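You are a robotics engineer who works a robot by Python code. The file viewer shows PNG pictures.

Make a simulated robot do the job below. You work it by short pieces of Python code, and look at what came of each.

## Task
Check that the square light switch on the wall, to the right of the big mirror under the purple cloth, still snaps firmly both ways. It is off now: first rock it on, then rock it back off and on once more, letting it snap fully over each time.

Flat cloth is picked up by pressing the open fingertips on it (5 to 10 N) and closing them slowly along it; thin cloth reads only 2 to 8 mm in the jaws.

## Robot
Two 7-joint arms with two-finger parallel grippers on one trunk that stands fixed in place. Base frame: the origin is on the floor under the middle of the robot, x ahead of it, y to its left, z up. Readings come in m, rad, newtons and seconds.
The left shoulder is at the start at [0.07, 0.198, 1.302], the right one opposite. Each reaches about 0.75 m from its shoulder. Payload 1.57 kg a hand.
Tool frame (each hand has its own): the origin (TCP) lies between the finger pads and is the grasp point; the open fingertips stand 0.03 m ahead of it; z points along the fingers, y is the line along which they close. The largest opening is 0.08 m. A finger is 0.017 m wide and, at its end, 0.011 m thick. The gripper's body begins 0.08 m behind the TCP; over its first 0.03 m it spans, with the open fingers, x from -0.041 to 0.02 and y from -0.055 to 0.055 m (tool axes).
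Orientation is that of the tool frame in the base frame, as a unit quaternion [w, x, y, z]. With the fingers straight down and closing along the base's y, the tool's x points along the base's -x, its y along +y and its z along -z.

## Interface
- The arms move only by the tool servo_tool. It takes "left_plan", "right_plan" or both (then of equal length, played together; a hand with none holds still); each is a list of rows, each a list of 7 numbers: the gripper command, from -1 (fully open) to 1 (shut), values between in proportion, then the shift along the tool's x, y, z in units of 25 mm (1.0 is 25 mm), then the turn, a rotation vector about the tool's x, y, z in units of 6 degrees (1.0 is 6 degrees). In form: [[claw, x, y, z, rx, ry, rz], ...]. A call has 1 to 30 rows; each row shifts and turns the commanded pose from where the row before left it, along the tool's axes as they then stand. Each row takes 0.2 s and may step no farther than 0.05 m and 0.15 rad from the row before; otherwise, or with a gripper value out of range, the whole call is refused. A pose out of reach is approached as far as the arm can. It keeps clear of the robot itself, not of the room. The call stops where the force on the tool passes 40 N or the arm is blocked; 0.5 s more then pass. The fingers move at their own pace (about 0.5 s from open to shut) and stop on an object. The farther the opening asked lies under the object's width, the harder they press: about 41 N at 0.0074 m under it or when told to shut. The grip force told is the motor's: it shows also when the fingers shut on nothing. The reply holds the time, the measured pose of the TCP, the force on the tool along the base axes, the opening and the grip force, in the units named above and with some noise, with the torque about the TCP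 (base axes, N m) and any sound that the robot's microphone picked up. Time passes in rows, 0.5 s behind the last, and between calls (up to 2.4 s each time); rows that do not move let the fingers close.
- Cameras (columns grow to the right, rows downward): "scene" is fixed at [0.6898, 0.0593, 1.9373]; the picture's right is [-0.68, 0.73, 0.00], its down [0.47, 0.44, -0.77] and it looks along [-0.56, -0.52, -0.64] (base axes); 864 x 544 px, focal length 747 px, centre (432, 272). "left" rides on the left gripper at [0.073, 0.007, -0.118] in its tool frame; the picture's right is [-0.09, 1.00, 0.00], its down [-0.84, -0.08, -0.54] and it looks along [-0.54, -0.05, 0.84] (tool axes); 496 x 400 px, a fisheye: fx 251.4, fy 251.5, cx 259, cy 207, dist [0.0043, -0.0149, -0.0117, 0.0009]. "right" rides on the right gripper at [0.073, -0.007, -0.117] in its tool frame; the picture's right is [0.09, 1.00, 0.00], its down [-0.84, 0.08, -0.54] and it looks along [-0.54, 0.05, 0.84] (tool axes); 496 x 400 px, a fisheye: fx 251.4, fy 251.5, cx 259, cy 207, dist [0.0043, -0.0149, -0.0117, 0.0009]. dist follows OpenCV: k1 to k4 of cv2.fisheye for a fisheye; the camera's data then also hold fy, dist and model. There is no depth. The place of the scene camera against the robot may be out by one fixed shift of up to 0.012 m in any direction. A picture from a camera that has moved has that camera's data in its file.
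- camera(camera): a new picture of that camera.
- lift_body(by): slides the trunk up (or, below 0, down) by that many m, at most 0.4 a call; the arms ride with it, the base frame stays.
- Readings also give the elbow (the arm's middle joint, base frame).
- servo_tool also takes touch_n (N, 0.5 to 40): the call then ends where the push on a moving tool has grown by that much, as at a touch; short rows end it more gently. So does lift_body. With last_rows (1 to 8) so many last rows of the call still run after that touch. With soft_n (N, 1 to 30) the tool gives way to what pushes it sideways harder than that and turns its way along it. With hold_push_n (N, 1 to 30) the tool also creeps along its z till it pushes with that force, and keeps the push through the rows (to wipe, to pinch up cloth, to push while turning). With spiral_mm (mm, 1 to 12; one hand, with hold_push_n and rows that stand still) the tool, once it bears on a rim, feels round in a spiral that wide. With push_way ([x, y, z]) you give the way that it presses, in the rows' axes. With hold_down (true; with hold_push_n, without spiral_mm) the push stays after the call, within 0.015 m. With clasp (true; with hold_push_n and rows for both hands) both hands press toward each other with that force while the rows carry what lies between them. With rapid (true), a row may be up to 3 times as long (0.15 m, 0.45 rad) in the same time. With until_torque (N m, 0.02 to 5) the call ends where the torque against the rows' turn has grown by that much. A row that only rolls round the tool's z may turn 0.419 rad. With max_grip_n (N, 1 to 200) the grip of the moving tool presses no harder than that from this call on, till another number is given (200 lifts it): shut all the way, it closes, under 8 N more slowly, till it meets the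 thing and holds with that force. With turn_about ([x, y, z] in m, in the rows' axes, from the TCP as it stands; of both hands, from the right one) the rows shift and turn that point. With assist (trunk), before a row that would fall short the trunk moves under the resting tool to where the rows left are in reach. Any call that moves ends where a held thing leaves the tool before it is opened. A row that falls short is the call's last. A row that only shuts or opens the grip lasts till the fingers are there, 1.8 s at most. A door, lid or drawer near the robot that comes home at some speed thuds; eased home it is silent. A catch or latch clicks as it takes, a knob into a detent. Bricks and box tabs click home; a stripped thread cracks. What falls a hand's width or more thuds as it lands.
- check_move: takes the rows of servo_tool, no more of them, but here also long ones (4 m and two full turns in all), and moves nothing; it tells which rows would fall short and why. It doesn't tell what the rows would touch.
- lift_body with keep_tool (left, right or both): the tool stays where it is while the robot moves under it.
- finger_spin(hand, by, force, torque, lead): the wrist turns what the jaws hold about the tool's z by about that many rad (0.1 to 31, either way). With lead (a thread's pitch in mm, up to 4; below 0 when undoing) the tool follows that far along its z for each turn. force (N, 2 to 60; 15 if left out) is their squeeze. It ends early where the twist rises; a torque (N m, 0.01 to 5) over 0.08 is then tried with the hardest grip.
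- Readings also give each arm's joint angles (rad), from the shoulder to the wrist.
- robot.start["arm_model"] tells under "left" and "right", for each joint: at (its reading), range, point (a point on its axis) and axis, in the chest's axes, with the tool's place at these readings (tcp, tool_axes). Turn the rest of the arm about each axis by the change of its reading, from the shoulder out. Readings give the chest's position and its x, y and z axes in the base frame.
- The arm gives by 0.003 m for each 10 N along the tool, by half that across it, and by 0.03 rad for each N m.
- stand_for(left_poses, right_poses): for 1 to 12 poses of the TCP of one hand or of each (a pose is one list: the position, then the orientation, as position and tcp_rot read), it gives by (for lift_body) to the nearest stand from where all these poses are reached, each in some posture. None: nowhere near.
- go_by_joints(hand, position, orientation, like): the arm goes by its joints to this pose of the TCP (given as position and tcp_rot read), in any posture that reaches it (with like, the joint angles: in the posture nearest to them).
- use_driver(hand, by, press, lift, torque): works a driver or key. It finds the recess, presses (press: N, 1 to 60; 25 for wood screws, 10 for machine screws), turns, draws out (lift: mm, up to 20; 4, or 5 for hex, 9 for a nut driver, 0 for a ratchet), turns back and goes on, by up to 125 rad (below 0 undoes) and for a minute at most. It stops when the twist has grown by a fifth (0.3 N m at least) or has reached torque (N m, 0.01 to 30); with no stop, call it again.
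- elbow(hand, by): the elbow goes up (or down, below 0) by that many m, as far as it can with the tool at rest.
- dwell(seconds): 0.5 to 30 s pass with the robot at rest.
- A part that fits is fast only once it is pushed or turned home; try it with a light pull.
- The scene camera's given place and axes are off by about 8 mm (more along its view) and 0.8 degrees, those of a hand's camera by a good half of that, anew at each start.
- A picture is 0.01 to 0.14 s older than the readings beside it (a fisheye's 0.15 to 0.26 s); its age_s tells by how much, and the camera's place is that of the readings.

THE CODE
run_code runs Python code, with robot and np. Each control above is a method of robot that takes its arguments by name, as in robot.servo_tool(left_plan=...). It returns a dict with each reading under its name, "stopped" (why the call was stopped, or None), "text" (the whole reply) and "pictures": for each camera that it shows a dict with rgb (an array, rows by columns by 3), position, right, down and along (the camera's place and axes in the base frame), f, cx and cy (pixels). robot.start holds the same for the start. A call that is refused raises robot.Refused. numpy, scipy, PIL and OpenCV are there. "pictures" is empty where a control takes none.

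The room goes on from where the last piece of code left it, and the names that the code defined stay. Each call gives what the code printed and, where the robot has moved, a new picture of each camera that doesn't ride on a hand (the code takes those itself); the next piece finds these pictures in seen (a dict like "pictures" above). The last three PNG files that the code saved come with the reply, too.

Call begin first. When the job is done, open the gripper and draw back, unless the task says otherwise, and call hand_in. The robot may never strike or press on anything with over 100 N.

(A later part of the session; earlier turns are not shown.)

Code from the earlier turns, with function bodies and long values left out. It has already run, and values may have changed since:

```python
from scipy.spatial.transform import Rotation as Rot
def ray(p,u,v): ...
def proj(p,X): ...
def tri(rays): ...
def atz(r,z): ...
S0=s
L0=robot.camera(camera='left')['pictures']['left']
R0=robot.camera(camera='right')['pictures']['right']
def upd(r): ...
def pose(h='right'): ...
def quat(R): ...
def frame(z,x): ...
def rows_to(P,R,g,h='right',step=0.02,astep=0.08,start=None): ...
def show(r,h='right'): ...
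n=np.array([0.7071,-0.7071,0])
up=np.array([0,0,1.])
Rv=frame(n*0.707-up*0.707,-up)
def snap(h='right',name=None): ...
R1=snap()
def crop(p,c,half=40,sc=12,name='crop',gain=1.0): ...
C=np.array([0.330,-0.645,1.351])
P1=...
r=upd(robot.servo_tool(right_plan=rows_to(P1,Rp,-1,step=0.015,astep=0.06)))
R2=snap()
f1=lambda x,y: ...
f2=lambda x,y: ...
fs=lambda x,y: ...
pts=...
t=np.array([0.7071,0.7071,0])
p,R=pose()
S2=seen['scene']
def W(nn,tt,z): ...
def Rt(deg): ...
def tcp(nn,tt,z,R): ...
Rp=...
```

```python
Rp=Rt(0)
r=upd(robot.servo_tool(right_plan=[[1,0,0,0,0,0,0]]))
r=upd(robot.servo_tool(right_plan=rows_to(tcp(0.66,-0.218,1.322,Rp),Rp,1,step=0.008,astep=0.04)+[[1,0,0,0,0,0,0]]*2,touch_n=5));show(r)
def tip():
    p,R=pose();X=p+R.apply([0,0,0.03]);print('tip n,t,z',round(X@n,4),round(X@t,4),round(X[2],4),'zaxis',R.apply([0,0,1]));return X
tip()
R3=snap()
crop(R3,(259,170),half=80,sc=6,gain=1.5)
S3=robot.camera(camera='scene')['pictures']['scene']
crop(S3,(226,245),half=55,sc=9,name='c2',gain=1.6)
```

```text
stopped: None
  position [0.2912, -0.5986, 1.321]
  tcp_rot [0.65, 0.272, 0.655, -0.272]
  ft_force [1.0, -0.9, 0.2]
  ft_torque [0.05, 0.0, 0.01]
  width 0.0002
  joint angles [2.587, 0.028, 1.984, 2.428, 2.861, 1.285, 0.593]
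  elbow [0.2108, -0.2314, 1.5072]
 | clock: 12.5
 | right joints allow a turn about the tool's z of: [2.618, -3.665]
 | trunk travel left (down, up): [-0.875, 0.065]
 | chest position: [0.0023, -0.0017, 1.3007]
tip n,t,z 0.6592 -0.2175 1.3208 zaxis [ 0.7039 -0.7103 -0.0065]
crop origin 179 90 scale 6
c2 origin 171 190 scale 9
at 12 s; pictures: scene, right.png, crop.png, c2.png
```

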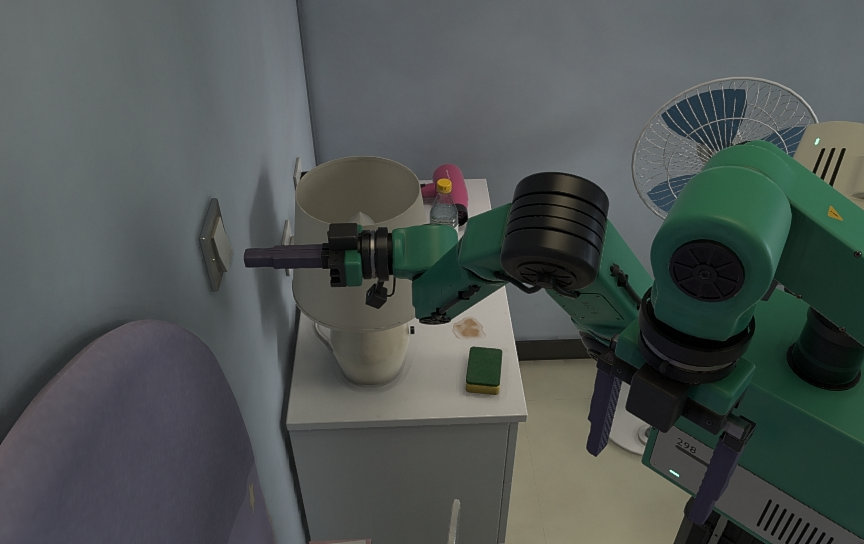

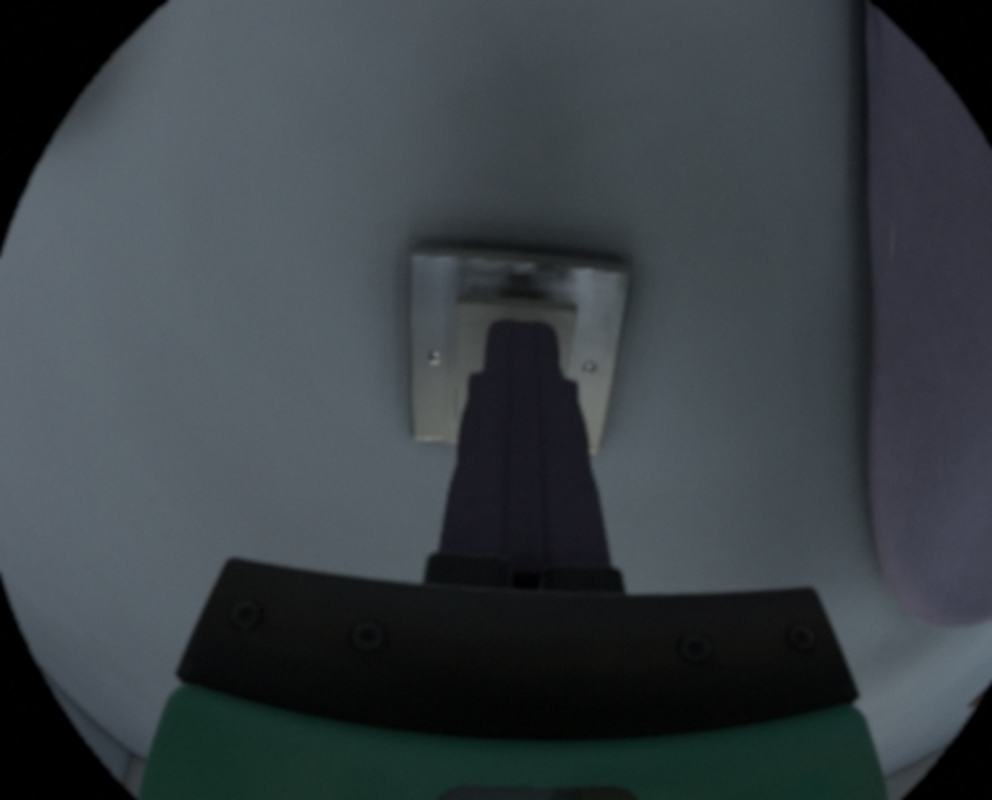

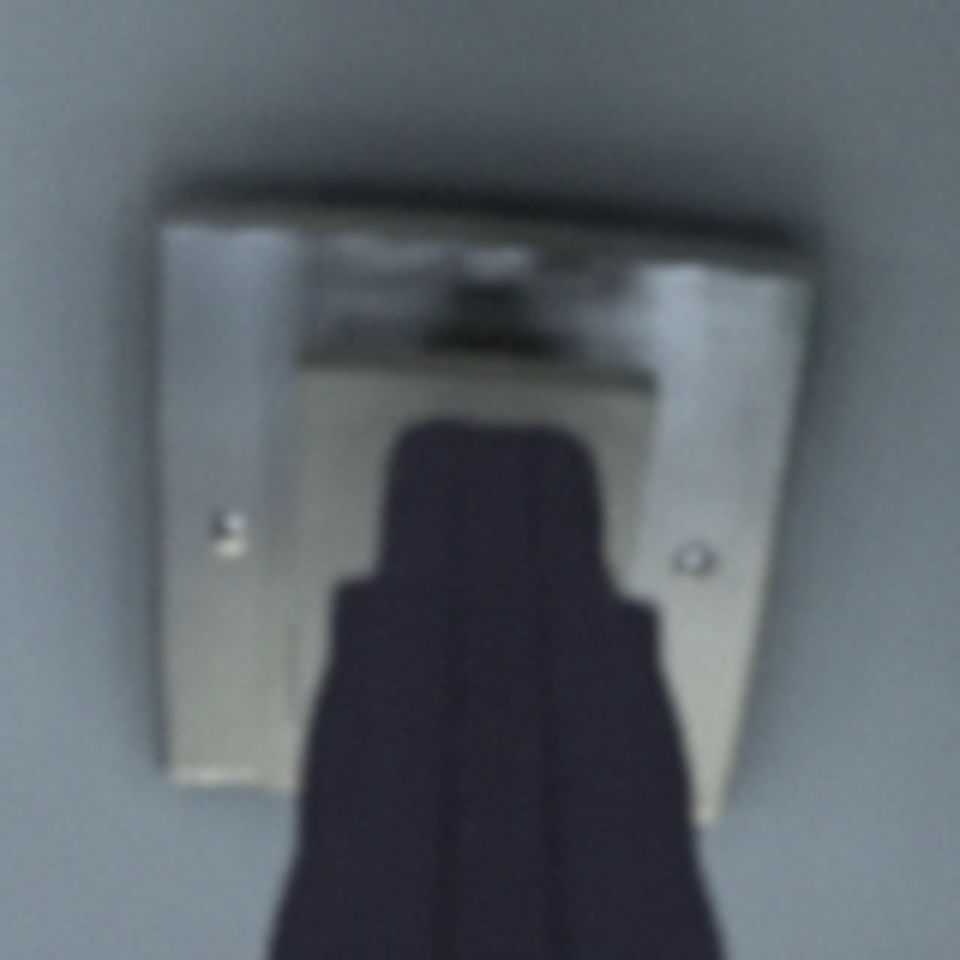

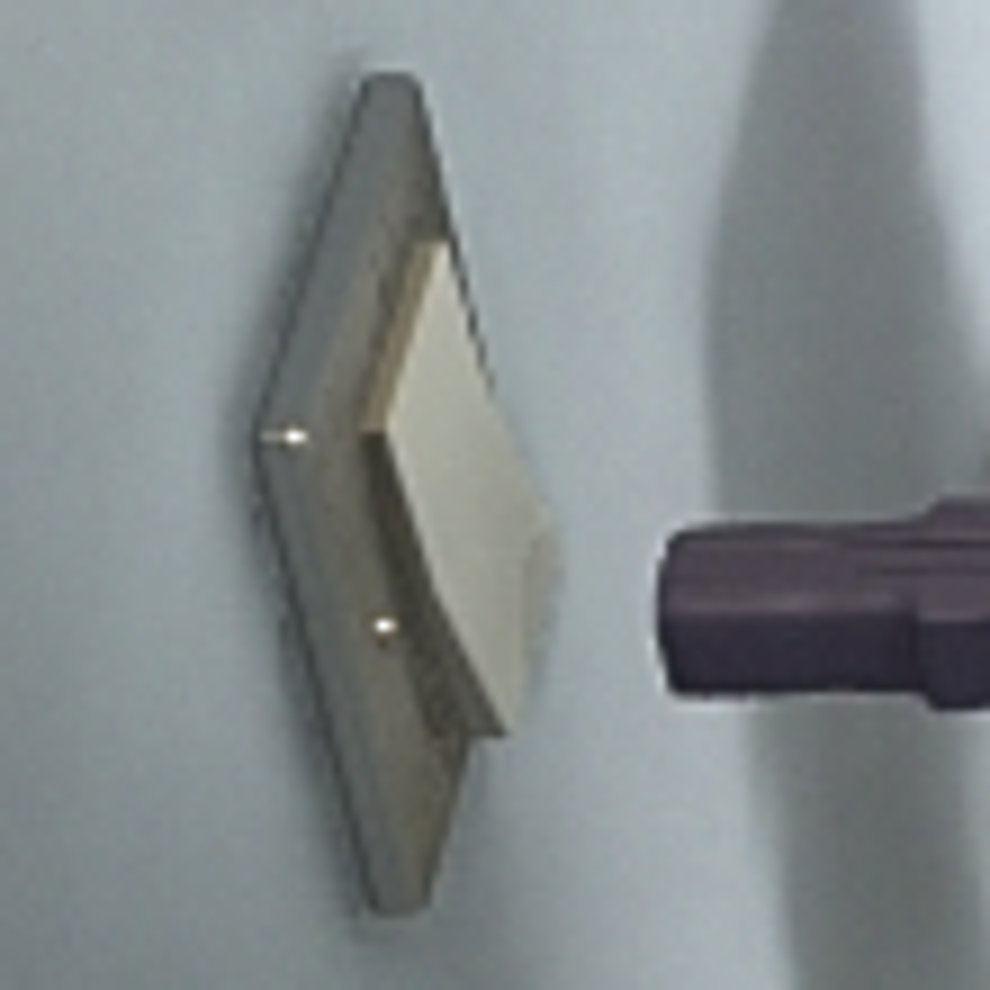

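```python
from scipy.optimize import least_squares
f3=lambda x,y:(179+x/6-0.5,90+y/6-0.5)
fs3=lambda x,y:(171+x/9-0.5,190+y/9-0.5)
def pert(p,dp,dr):
    q=dict(p);M=np.c_[p['right'],p['down'],p['along']]
    M2=M@Rot.from_rotvec(dr).as_matrix()
    q['position']=p['position']+M@dp;q['right'],q['down'],q['along']=M2.T
    return q
p3,Rr3=pose()
names=list(pts)
ob3={'screwL':(229,532),'screwR':(695,560),'rk_lowL':(298,366),'rk_lowR':(658,392)}
# fingertip corners in the hand camera's own frame (rigid)
def res(x):
    o=[];h=lambda p:pert(p,x[0:3],x[3:6]);sc=pert(S0,x[6:9],x[9:12])
    for i,k in enumerate(names):
        X=x[12+3*i:15+3*i];a,b,c=pts[k]
        o+=list(proj(h(R1),X)-f1(*a))+list(proj(h(R2),X)-f2(*b))
        if k in ob3:o+=list(proj(h(R3),X)-f3(*ob3[k]))
        if c:o+=list(proj(sc,X)-fs(*c))
    for loc,uv in [([0.0085,-0.04,0.03],(395,314)),([-0.0085,-0.04,0.03],(396,357)),([0.0085,0.04,0.03],(648,336)),([-0.0085,0.04,0.03],(641,377))]:
        o+=list((proj(h(R3),p3+Rr3.apply(loc))-(np.array(uv)/2-0.5))/1.5)
    o+=list((proj(sc,p3+Rr3.apply([0.0085,0.010,0.03]))-fs3(672,692))/1.0)
    o+=list((proj(sc,p3+Rr3.apply([-0.0085,-0.010,0.03]))-fs3(672,532))/1.0)
    o+=list(x[0:3]/0.004)+list(x[3:6]/0.008)+list(x[6:9]/0.01)+list(x[9:12]/0.014)
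    return np.array(o)
x0=np.r_[np.zeros(12),np.tile(C,6)]
so=least_squares(res,x0);print(so.x[:12],np.abs(so.fun).max())
for i,k in enumerate(names):
    X=so.x[12+3*i:15+3*i];print(k,round(X@n,4),round(X@t,4),round(X[2],4))
```

```text
[-0.0021  0.0059  0.0059  0.0127  0.0023  0.0039 -0.0005  0.0072 -0.0056
 -0.0064  0.0011 -0.0093] 1.5923838556563696
screwL 0.6913 -0.25 1.3426
screwR 0.6919 -0.1882 1.3418
rk_lowL 0.6803 -0.2406 1.3152
rk_lowR 0.6805 -0.1979 1.3145
rk_topL 0.6881 -0.2401 1.3704
rk_topR 0.6884 -0.1974 1.3693
at 12 s; pictures: none, as the robot has not moved
```

```python
T=-0.219;ZL=1.323;ZU=1.360
Z0=[[1,0,0,0,0,0,0]]
r=upd(robot.servo_tool(right_plan=rows_to(tcp(0.672,T,ZL,Rp),Rp,1,step=0.003)+Z0*3,touch_n=3));show(r);tip()
r=upd(robot.servo_tool(right_plan=[[1,0,0,0.04,0,0,0]]*28,touch_n=7));show(r);tip()
def look(name='c2'):
    S=robot.camera(camera='scene')['pictures']['scene']
    crop(S,(226,245),half=55,sc=9,name=name,gain=1.6);return S
S4=look()
```

```text
stopped: None
  position [0.2997, -0.6109, 1.3239]
  tcp_rot [0.655, 0.271, 0.652, -0.268]
  ft_force [-0.4, 0.3, -0.2]
  ft_torque [0.02, -0.01, 0.04]
  width 0.0002
  joint angles [2.594, 0.065, 1.993, 2.37, 2.854, 1.262, 0.586]
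  elbow [0.205, -0.2388, 1.5048]
 | clock: 14.8
 | right joints allow a turn about the tool's z of: [2.618, -3.665]
 | trunk travel left (down, up): [-0.875, 0.065]
 | chest position: [0.0022, -0.0017, 1.3008]
tip n,t,z 0.6739 -0.22 1.324 zaxis [ 0.7093 -0.7049  0.0023]
stopped: stopped in row 16 (right hand): the force on the tool changed by as much as was asked; the commanded pose now lies on the row's line, as far along as the tool got
  position [0.3078, -0.618, 1.3227]
  tcp_rot [0.656, 0.271, 0.651, -0.268]
  ft_force [-3.3, 3.3, -2.0]
  ft_torque [0.01, 0.0, 0.0]
  width 0.0002
  joint angles [2.642, 0.099, 2.021, 2.325, 2.852, 1.21, 0.534]
  elbow [0.1979, -0.2502, 1.5099]
 | clock: 18.5
 | right joints allow a turn about the tool's z of: [2.618, -3.491]
 | trunk travel left (down, up): [-0.875, 0.065]
 | chest position: [0.0009, -0.001, 1.3012]
 | heard: click
 | stopped in row 16 (right hand): the force on the tool changed by as much as was asked; the commanded pose now lies on the row's line, as far along as the tool got
tip n,t,z 0.6846 -0.2192 1.3228 zaxis [ 0.7093 -0.7049  0.0049]
c2 origin 171 190 scale 9
at 19 s; pictures: scene, c2.png
```

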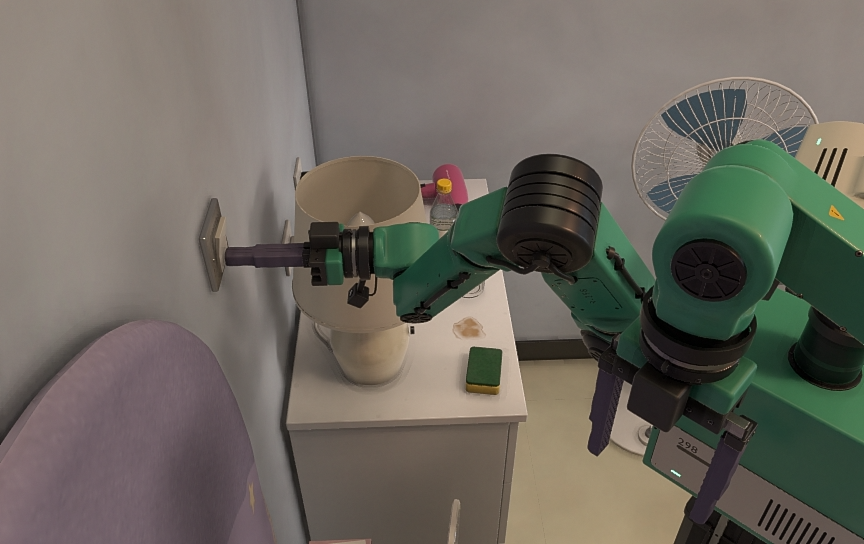

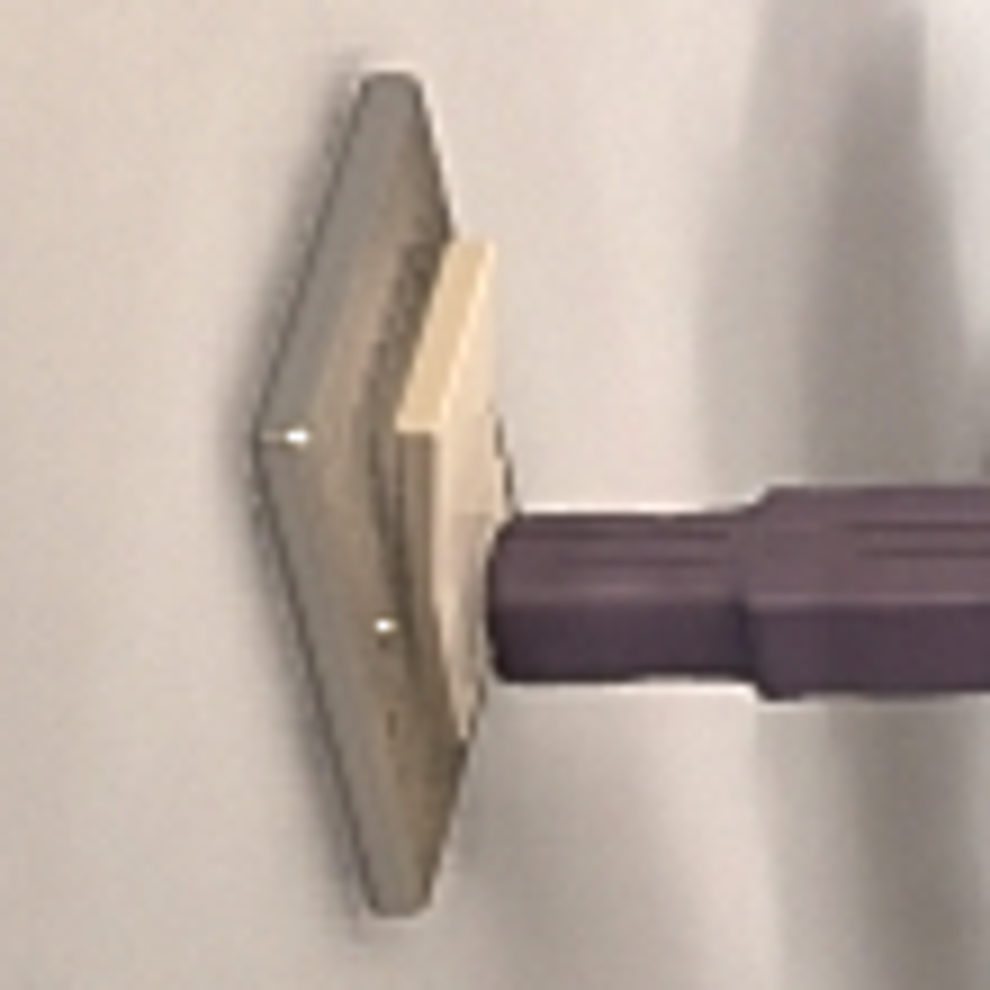

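```python
r=upd(robot.servo_tool(right_plan=rows_to(tcp(0.663,T,ZL,Rp),Rp,1,step=0.004)+Z0*2));show(r);tip()
S5=look('c1')
r=upd(robot.servo_tool(right_plan=rows_to(tcp(0.663,T,ZU,Rp),Rp,1,step=0.005)+Z0*3,touch_n=3));show(r);tip()
S6=look()
```

```text
stopped: None
  position [0.294, -0.6036, 1.323]
  tcp_rot [0.653, 0.271, 0.653, -0.272]
  ft_force [0.2, -0.5, -0.6]
  ft_torque [0.01, 0.0, 0.0]
  width 0.0002
  joint angles [2.66, 0.049, 1.998, 2.412, 2.841, 1.243, 0.532]
  elbow [0.1978, -0.237, 1.516]
 | clock: 20.6
 | right joints allow a turn about the tool's z of: [2.618, -3.665]
 | trunk travel left (down, up): [-0.875, 0.065]
 | chest position: [0.0018, -0.003, 1.3023]
tip n,t,z 0.6647 -0.219 1.323 zaxis [ 0.7052 -0.709   0.0005]
c1 origin 171 190 scale 9
stopped: None
  position [0.2935, -0.6012, 1.36]
  tcp_rot [0.652, 0.272, 0.653, -0.273]
  ft_force [-1.2, 0.3, 1.6]
  ft_torque [0.05, 0.01, 0.01]
  width 0.0002
  joint angles [2.642, -0.065, 1.911, 2.409, 2.766, 1.18, 0.672]
  elbow [0.1984, -0.2083, 1.5185]
 | clock: 22.9
 | right joints allow a turn about the tool's z of: [2.618, -4.014]
 | trunk travel left (down, up): [-0.875, 0.065]
 | chest position: [0.0017, -0.0029, 1.3027]
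tip n,t,z 0.6626 -0.2177 1.36 zaxis [ 0.703  -0.7112 -0.0008]
c2 origin 171 190 scale 9
at 23 s; pictures: scene, c1.png, c2.png
```

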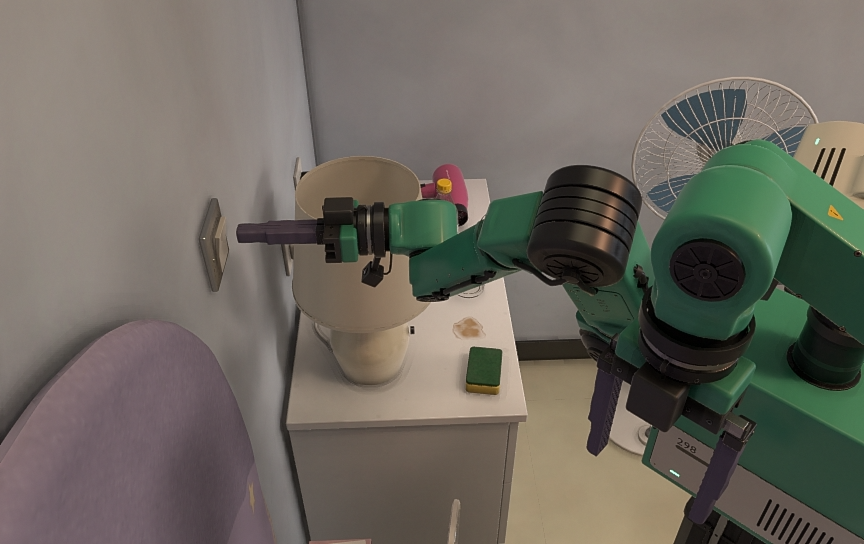

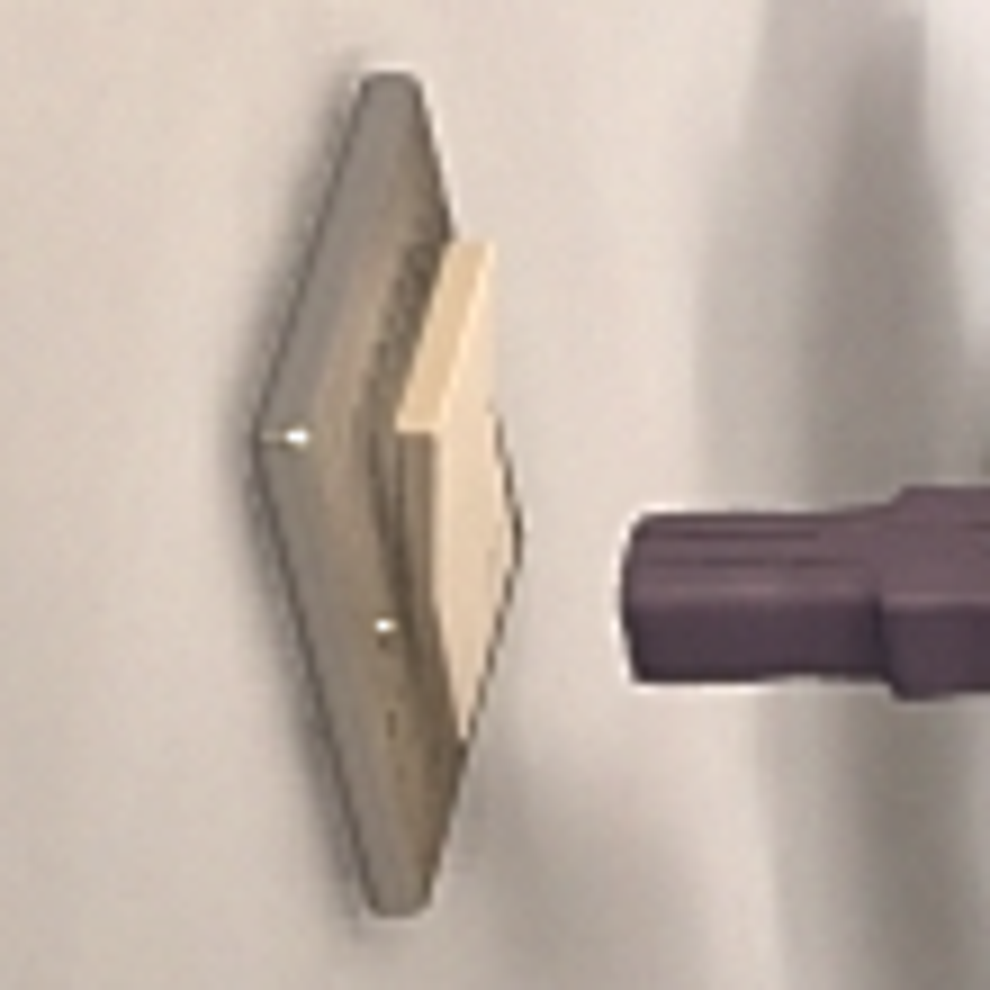

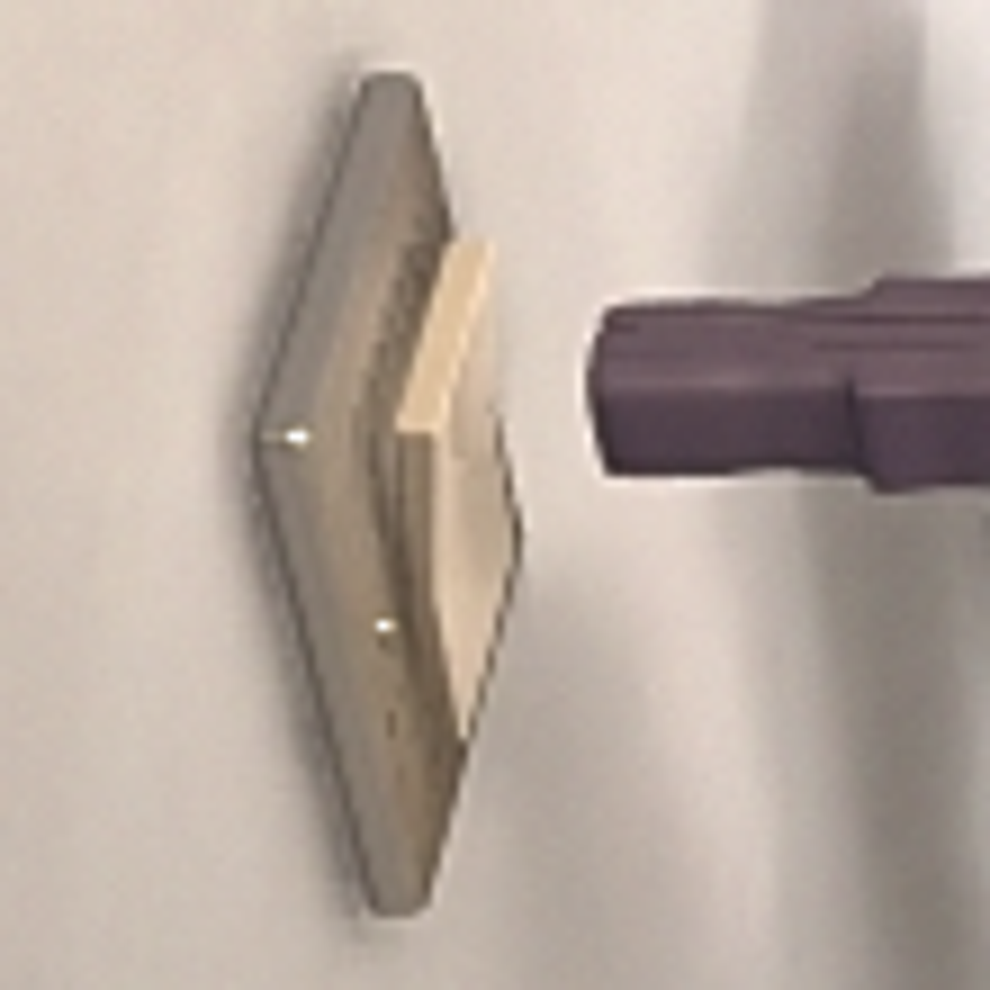

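```python
r=upd(robot.servo_tool(right_plan=rows_to(tcp(0.670,T,ZU,Rp),Rp,1,step=0.003)+Z0*3,touch_n=3));tip();print(r['stopped'])
r=upd(robot.servo_tool(right_plan=[[1,0,0,0.04,0,0,0]]*24,touch_n=7));show(r);tip()
S7=look('c1')
r=upd(robot.servo_tool(right_plan=rows_to(tcp(0.663,T,ZU,Rp),Rp,1,step=0.004)+Z0*2));show(r);tip()
S8=look()
```

```text
tip n,t,z 0.6688 -0.2194 1.3601 zaxis [ 0.7115 -0.7027 -0.0021]
None
stopped: stopped in row 20 (right hand): the force on the tool changed by as much as was asked; the commanded pose now lies on the row's line, as far along as the tool got
  position [0.3063, -0.619, 1.36]
  tcp_rot [0.654, 0.269, 0.654, -0.27]
  ft_force [-2.6, 2.6, 0.6]
  ft_torque [-0.01, 0.0, 0.02]
  width 0.0002
  joint angles [2.615, -0.005, 1.929, 2.313, 2.775, 1.152, 0.677]
  elbow [0.2036, -0.2228, 1.5142]
 | clock: 28.8
 | right joints allow a turn about the tool's z of: [2.618, -4.014]
 | trunk travel left (down, up): [-0.875, 0.065]
 | chest position: [-0.0004, -0.0011, 1.3018]
 | heard: click
 | stopped in row 20 (right hand): the force on the tool changed by as much as was asked; the commanded pose now lies on the row's line, as far along as the tool got
tip n,t,z 0.6843 -0.221 1.36 zaxis [ 0.7097 -0.7045  0.0005]
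c1 origin 171 190 scale 9
stopped: None
  position [0.2938, -0.6033, 1.3597]
  tcp_rot [0.654, 0.268, 0.655, -0.268]
  ft_force [0.5, -0.4, -0.5]
  ft_torque [0.0, 0.02, -0.04]
  width 0.0002
  joint angles [2.637, -0.058, 1.908, 2.4, 2.756, 1.187, 0.681]
  elbow [0.2006, -0.2105, 1.517]
 | clock: 30.7
 | right joints allow a turn about the tool's z of: [2.618, -4.014]
 | trunk travel left (down, up): [-0.875, 0.065]
 | chest position: [0.0023, -0.0016, 1.3024]
tip n,t,z 0.6643 -0.2186 1.3597 zaxis [ 0.7128 -0.7014 -0.0013]
c2 origin 171 190 scale 9
at 31 s; pictures: scene, c1.png, c2.png
```

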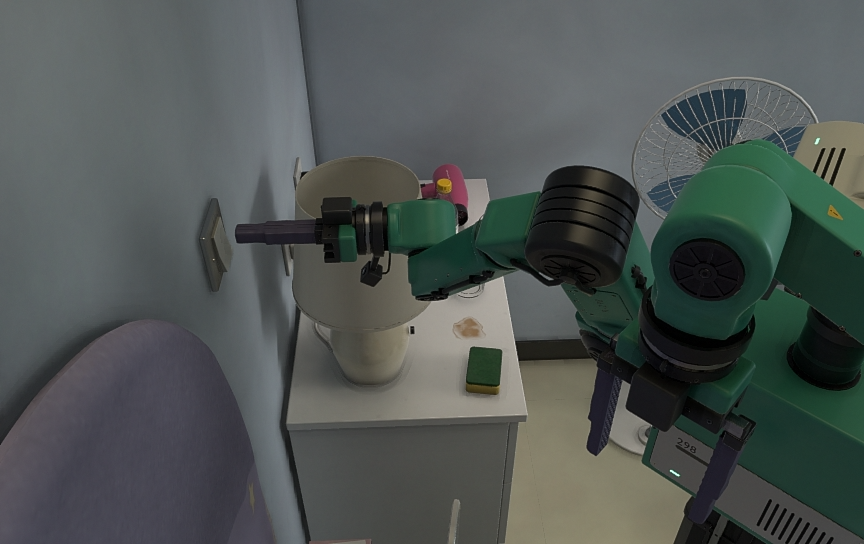

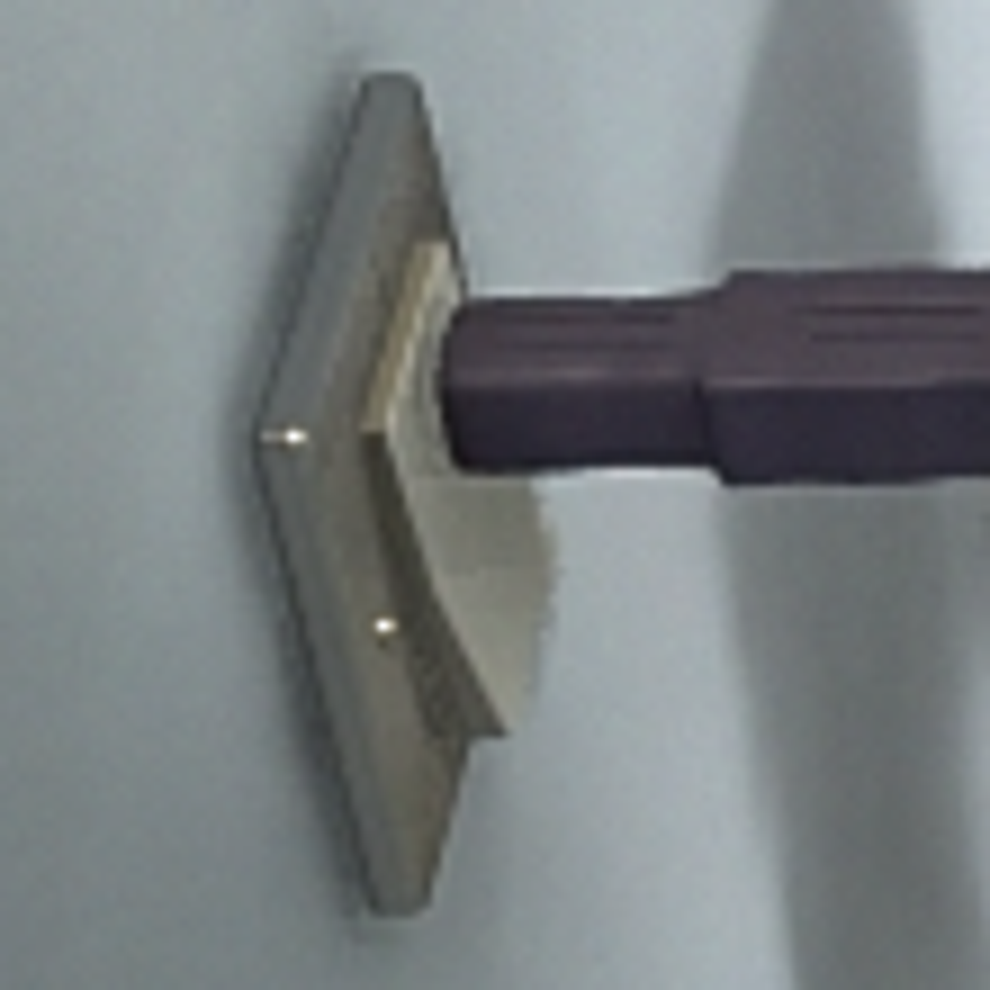

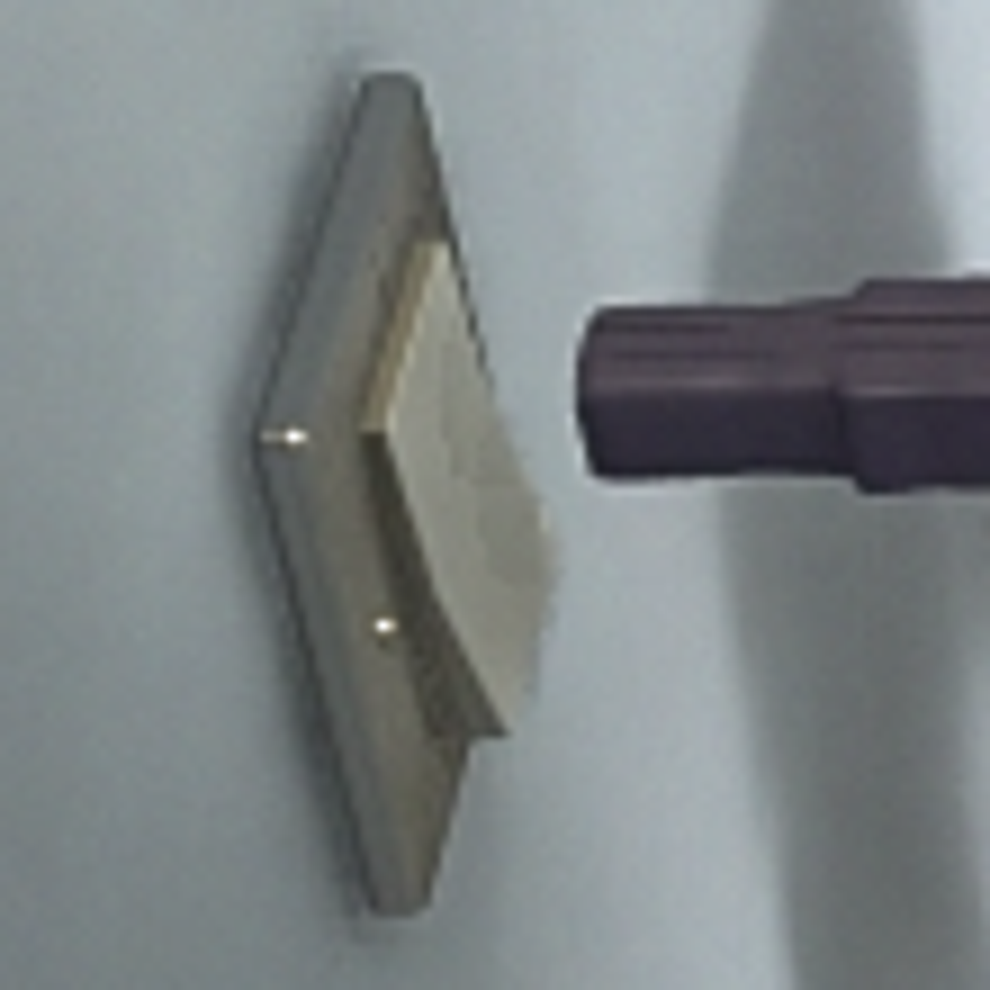

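```python
r=upd(robot.servo_tool(right_plan=rows_to(tcp(0.662,T,ZL,Rp),Rp,1,step=0.005)+Z0*2,touch_n=4));tip();print(r['stopped'])
r=upd(robot.servo_tool(right_plan=rows_to(tcp(0.670,T,ZL,Rp),Rp,1,step=0.003)+Z0*3,touch_n=3));X=tip();print(r['stopped'])
assert abs(X[2]-ZL)<0.003 and abs(X@t-T)<0.004
r=upd(robot.servo_tool(right_plan=[[1,0,0,0.04,0,0,0]]*24,touch_n=7));show(r);tip()
S9=look('c1')
r=upd(robot.servo_tool(right_plan=rows_to(tcp(0.660,T,ZL,Rp),Rp,1,step=0.004)+Z0*2));show(r);tip()
S10=look()
```

```text
tip n,t,z 0.6612 -0.2193 1.3248 zaxis [ 0.7039 -0.7103 -0.0013]
None
tip n,t,z 0.6713 -0.2175 1.3215 zaxis [ 0.7039 -0.7103  0.0054]
None
stopped: stopped in row 19 (right hand): the force on the tool changed by as much as was asked; the commanded pose now lies on the row's line, as far along as the tool got
  position [0.3073, -0.6168, 1.3207]
  tcp_rot [0.655, 0.272, 0.651, -0.27]
  ft_force [-2.1, 2.5, -0.5]
  ft_torque [-0.03, -0.01, 0.02]
  width 0.0002
  joint angles [2.679, 0.106, 2.042, 2.328, 2.864, 1.189, 0.487]
  elbow [0.1922, -0.2514, 1.5156]
 | clock: 38.5
 | right joints allow a turn about the tool's z of: [2.793, -3.491]
 | trunk travel left (down, up): [-0.875, 0.065]
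 | chest position: [0.0006, -0.0, 1.3015]
 | heard: click
 | stopped in row 19 (right hand): the force on the tool changed by as much as was asked; the commanded pose now lies on the row's line, as far along as the tool got
tip n,t,z 0.6834 -0.2189 1.3208 zaxis [ 0.7061 -0.7081  0.0041]
c1 origin 171 190 scale 9
stopped: None
  position [0.2934, -0.6026, 1.3234]
  tcp_rot [0.653, 0.27, 0.653, -0.273]
  ft_force [1.2, -0.3, -0.1]
  ft_torque [-0.01, -0.01, 0.03]
  width 0.0002
  joint angles [2.646, 0.037, 1.995, 2.417, 2.845, 1.25, 0.548]
  elbow [0.1953, -0.234, 1.5155]
 | clock: 40.4
 | right joints allow a turn about the tool's z of: [2.618, -3.665]
 | trunk travel left (down, up): [-0.875, 0.065]
 | chest position: [0.0016, -0.0019, 1.3012]
tip n,t,z 0.6636 -0.2187 1.3234 zaxis [ 0.7052 -0.709   0.0016]
c2 origin 171 190 scale 9
at 40 s; pictures: scene, c1.png, c2.png
```

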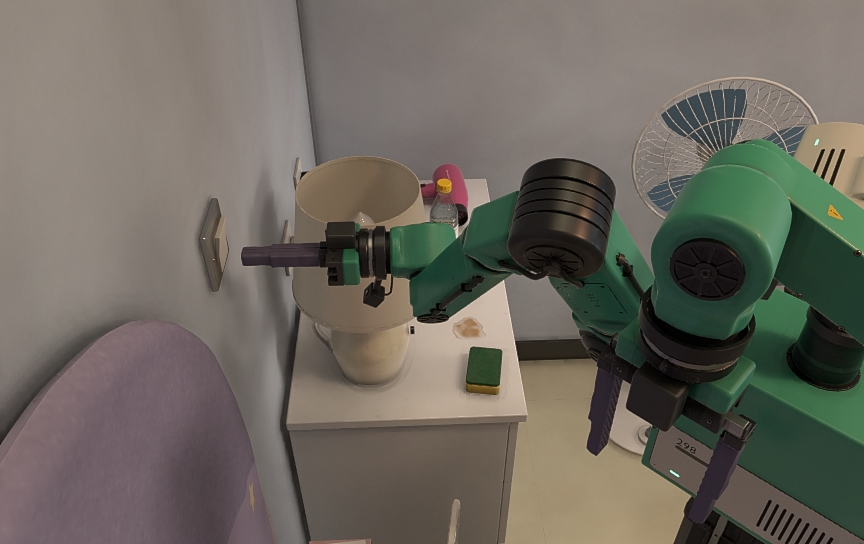

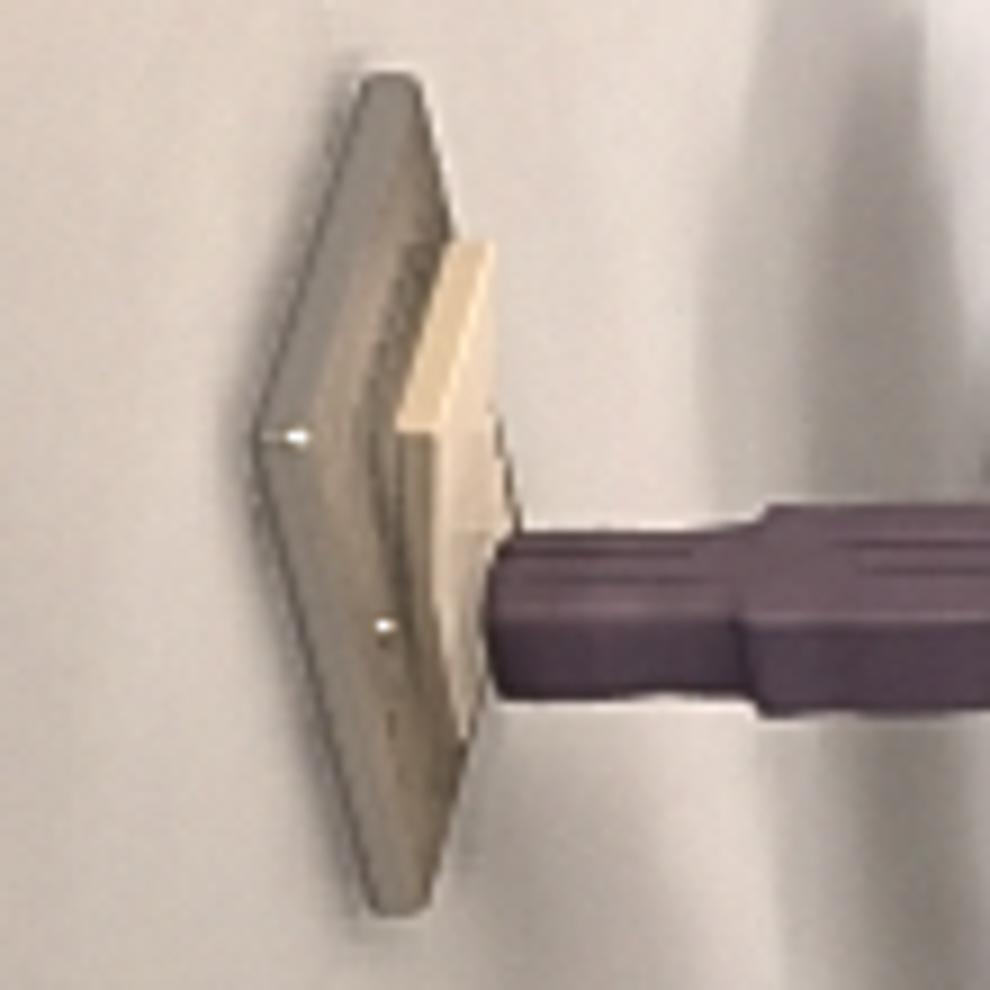

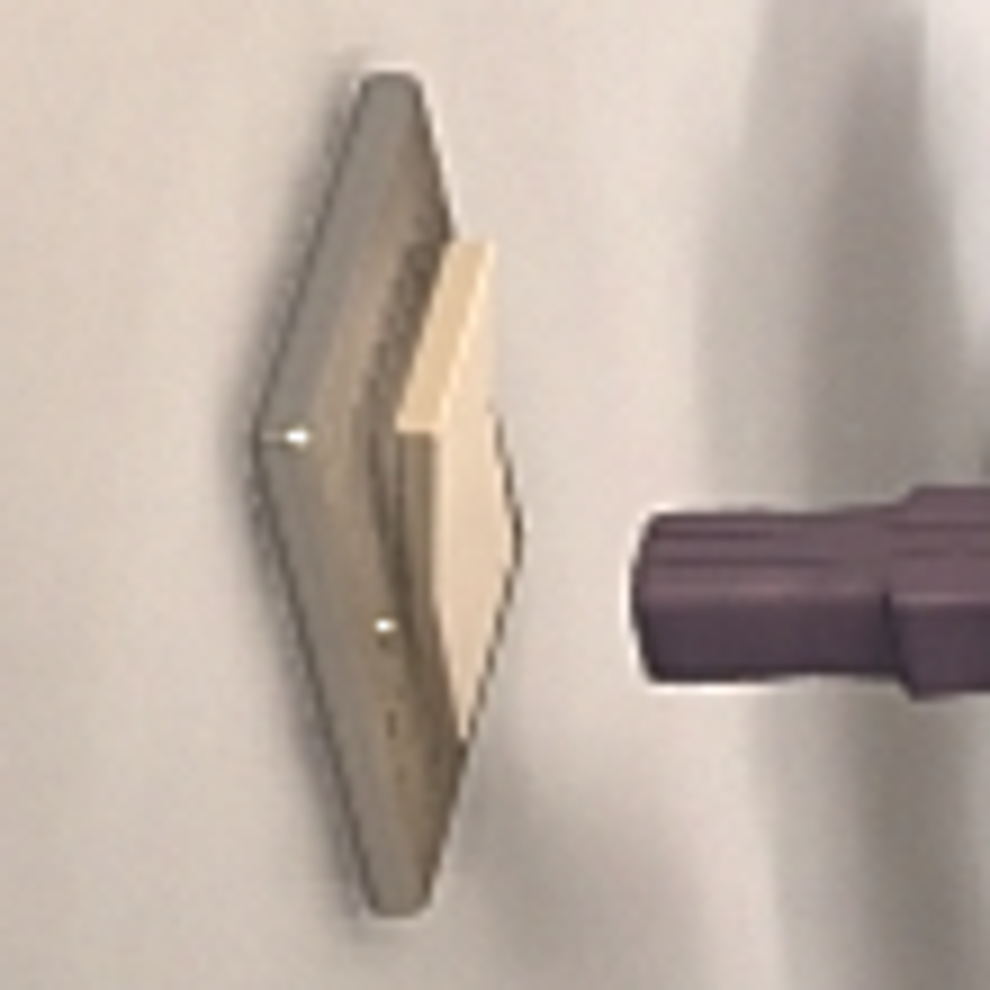

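```python
Pa=tcp(0.61,T,1.37,Rt(22)); Pb=np.array([0.17,-0.47,1.47])
ra=rows_to(Pa,Rt(22),1,step=0.012,astep=0.05)
rb=rows_to(Pb,Rv,1,step=0.015,astep=0.05,start=(Pa,Rt(22)))
c=robot.check_move(right_plan=ra+rb)['text'];print(len(ra+rb),c)
if c.startswith('every row'):
    r=upd(robot.servo_tool(right_plan=ra+rb+Z0,touch_n=8));show(r);tip()
    if r['stopped'] is None:
        r=upd(robot.servo_tool(right_plan=[[-1,0,0,0,0,0,0]]*2))
        r=upd(robot.dwell(seconds=2));show(r)
        snap();look()
```

```text
19 every row is in reach
stopped: None
  position [0.1703, -0.4706, 1.4679]
  tcp_rot [0.356, 0.352, 0.853, -0.147]
  ft_force [0.5, 0.1, -1.2]
  ft_torque [0.03, 0.0, 0.0]
  width 0.0002
  joint angles [2.297, -0.188, 0.623, 2.122, 1.171, 1.838, 1.646]
  elbow [0.24, -0.1642, 1.4854]
 | clock: 50.8
 | right joints allow a turn about the tool's z of: [1.396, -1.222]
 | trunk travel left (down, up): [-0.875, 0.065]
 | chest position: [0.0021, -0.0014, 1.3009]
tip n,t,z 0.4745 -0.2123 1.4468 zaxis [ 0.5039 -0.5015 -0.7033]
stopped: None
  position [0.1704, -0.4706, 1.4683]
  tcp_rot [0.354, 0.352, 0.854, -0.146]
  ft_force [0.5, 1.1, 0.0]
  ft_torque [0.0, -0.02, -0.01]
  width 0.0799
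  joint angles [2.299, -0.187, 0.625, 2.117, 1.169, 1.84, 1.648]
  elbow [0.2392, -0.1686, 1.484]
 | clock: 54.0
 | trunk travel left (down, up): [-0.875, 0.065]
 | chest position: [0.0021, -0.0014, 1.3009]
c2 origin 171 190 scale 9
at 54 s; pictures: scene, right.png, c2.png
```

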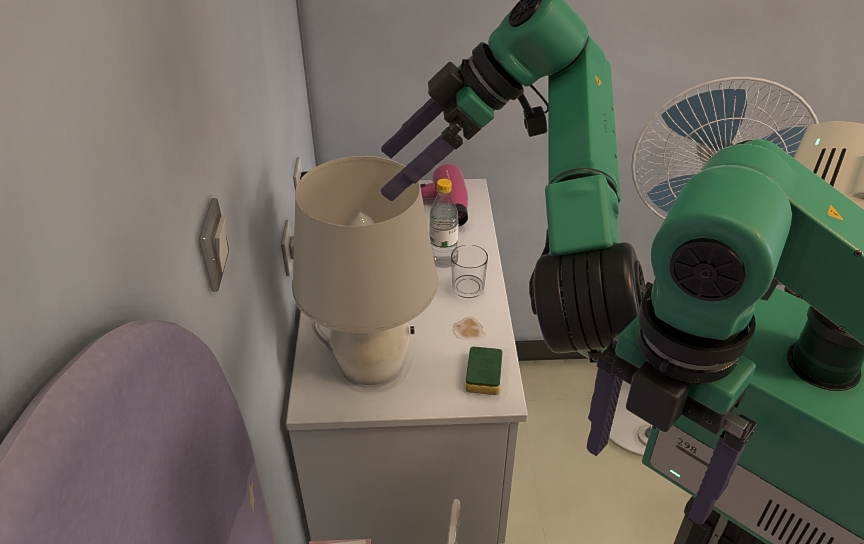

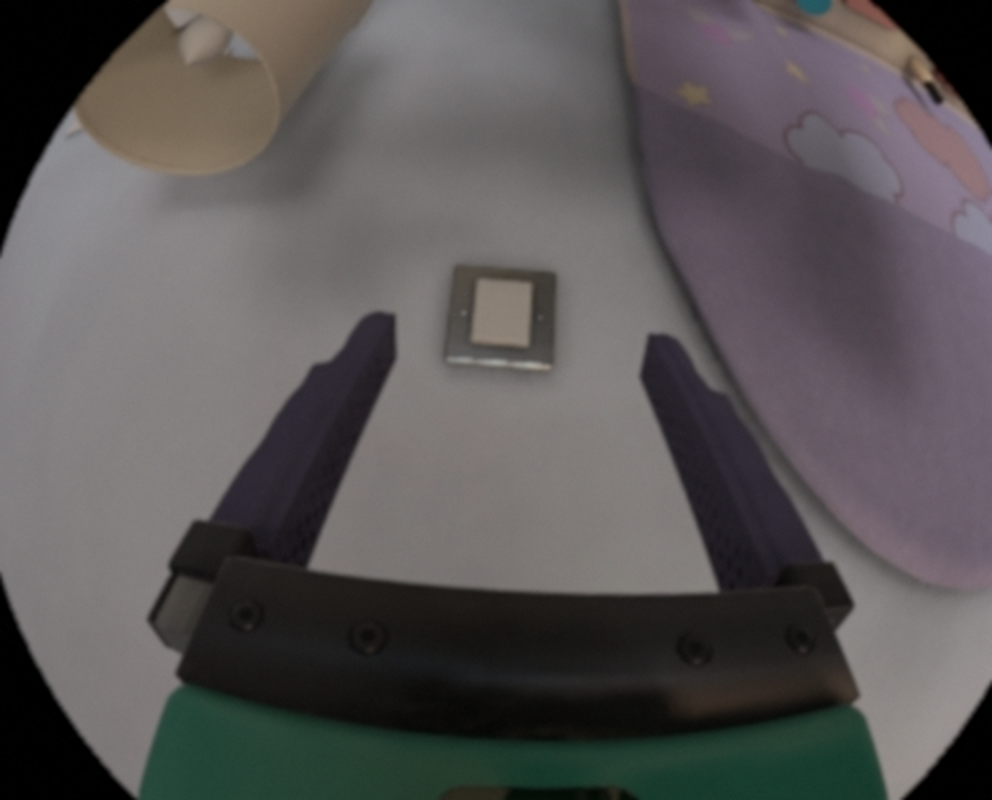

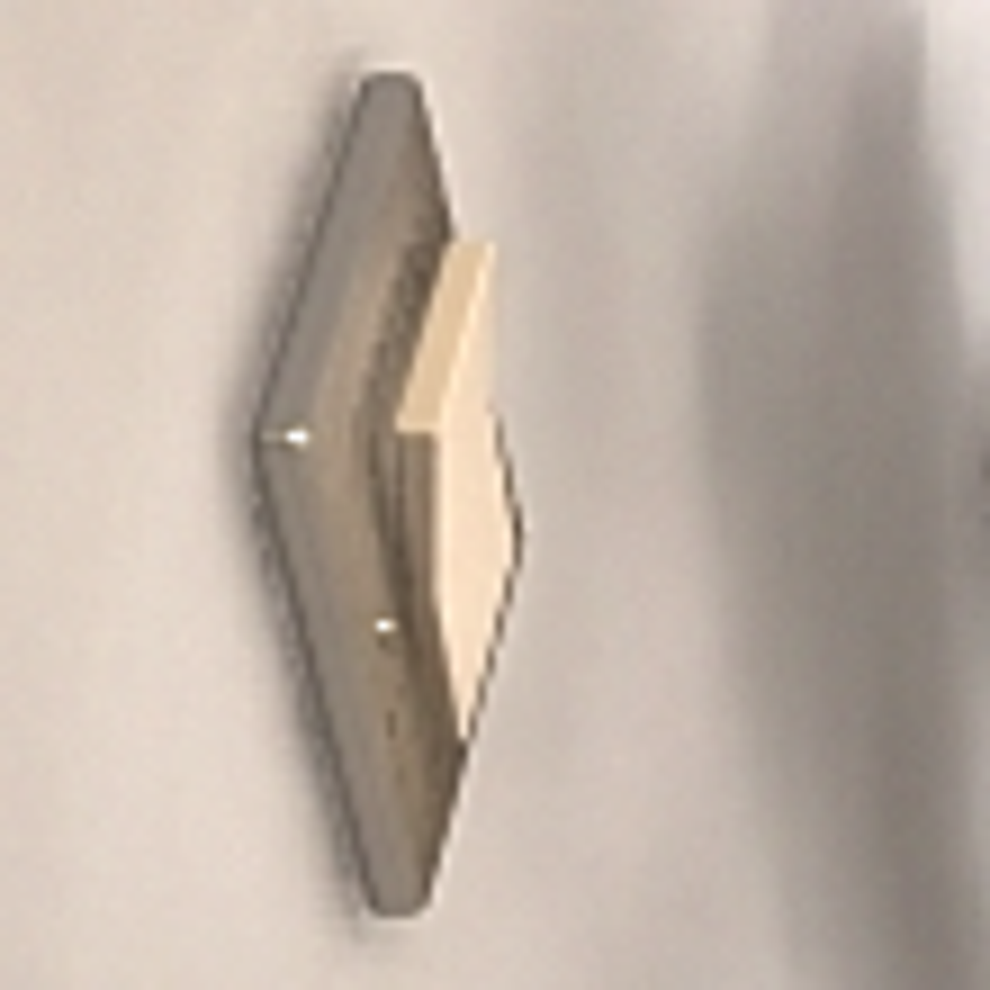

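Request:
hand_in()

```text
Handed in.
```

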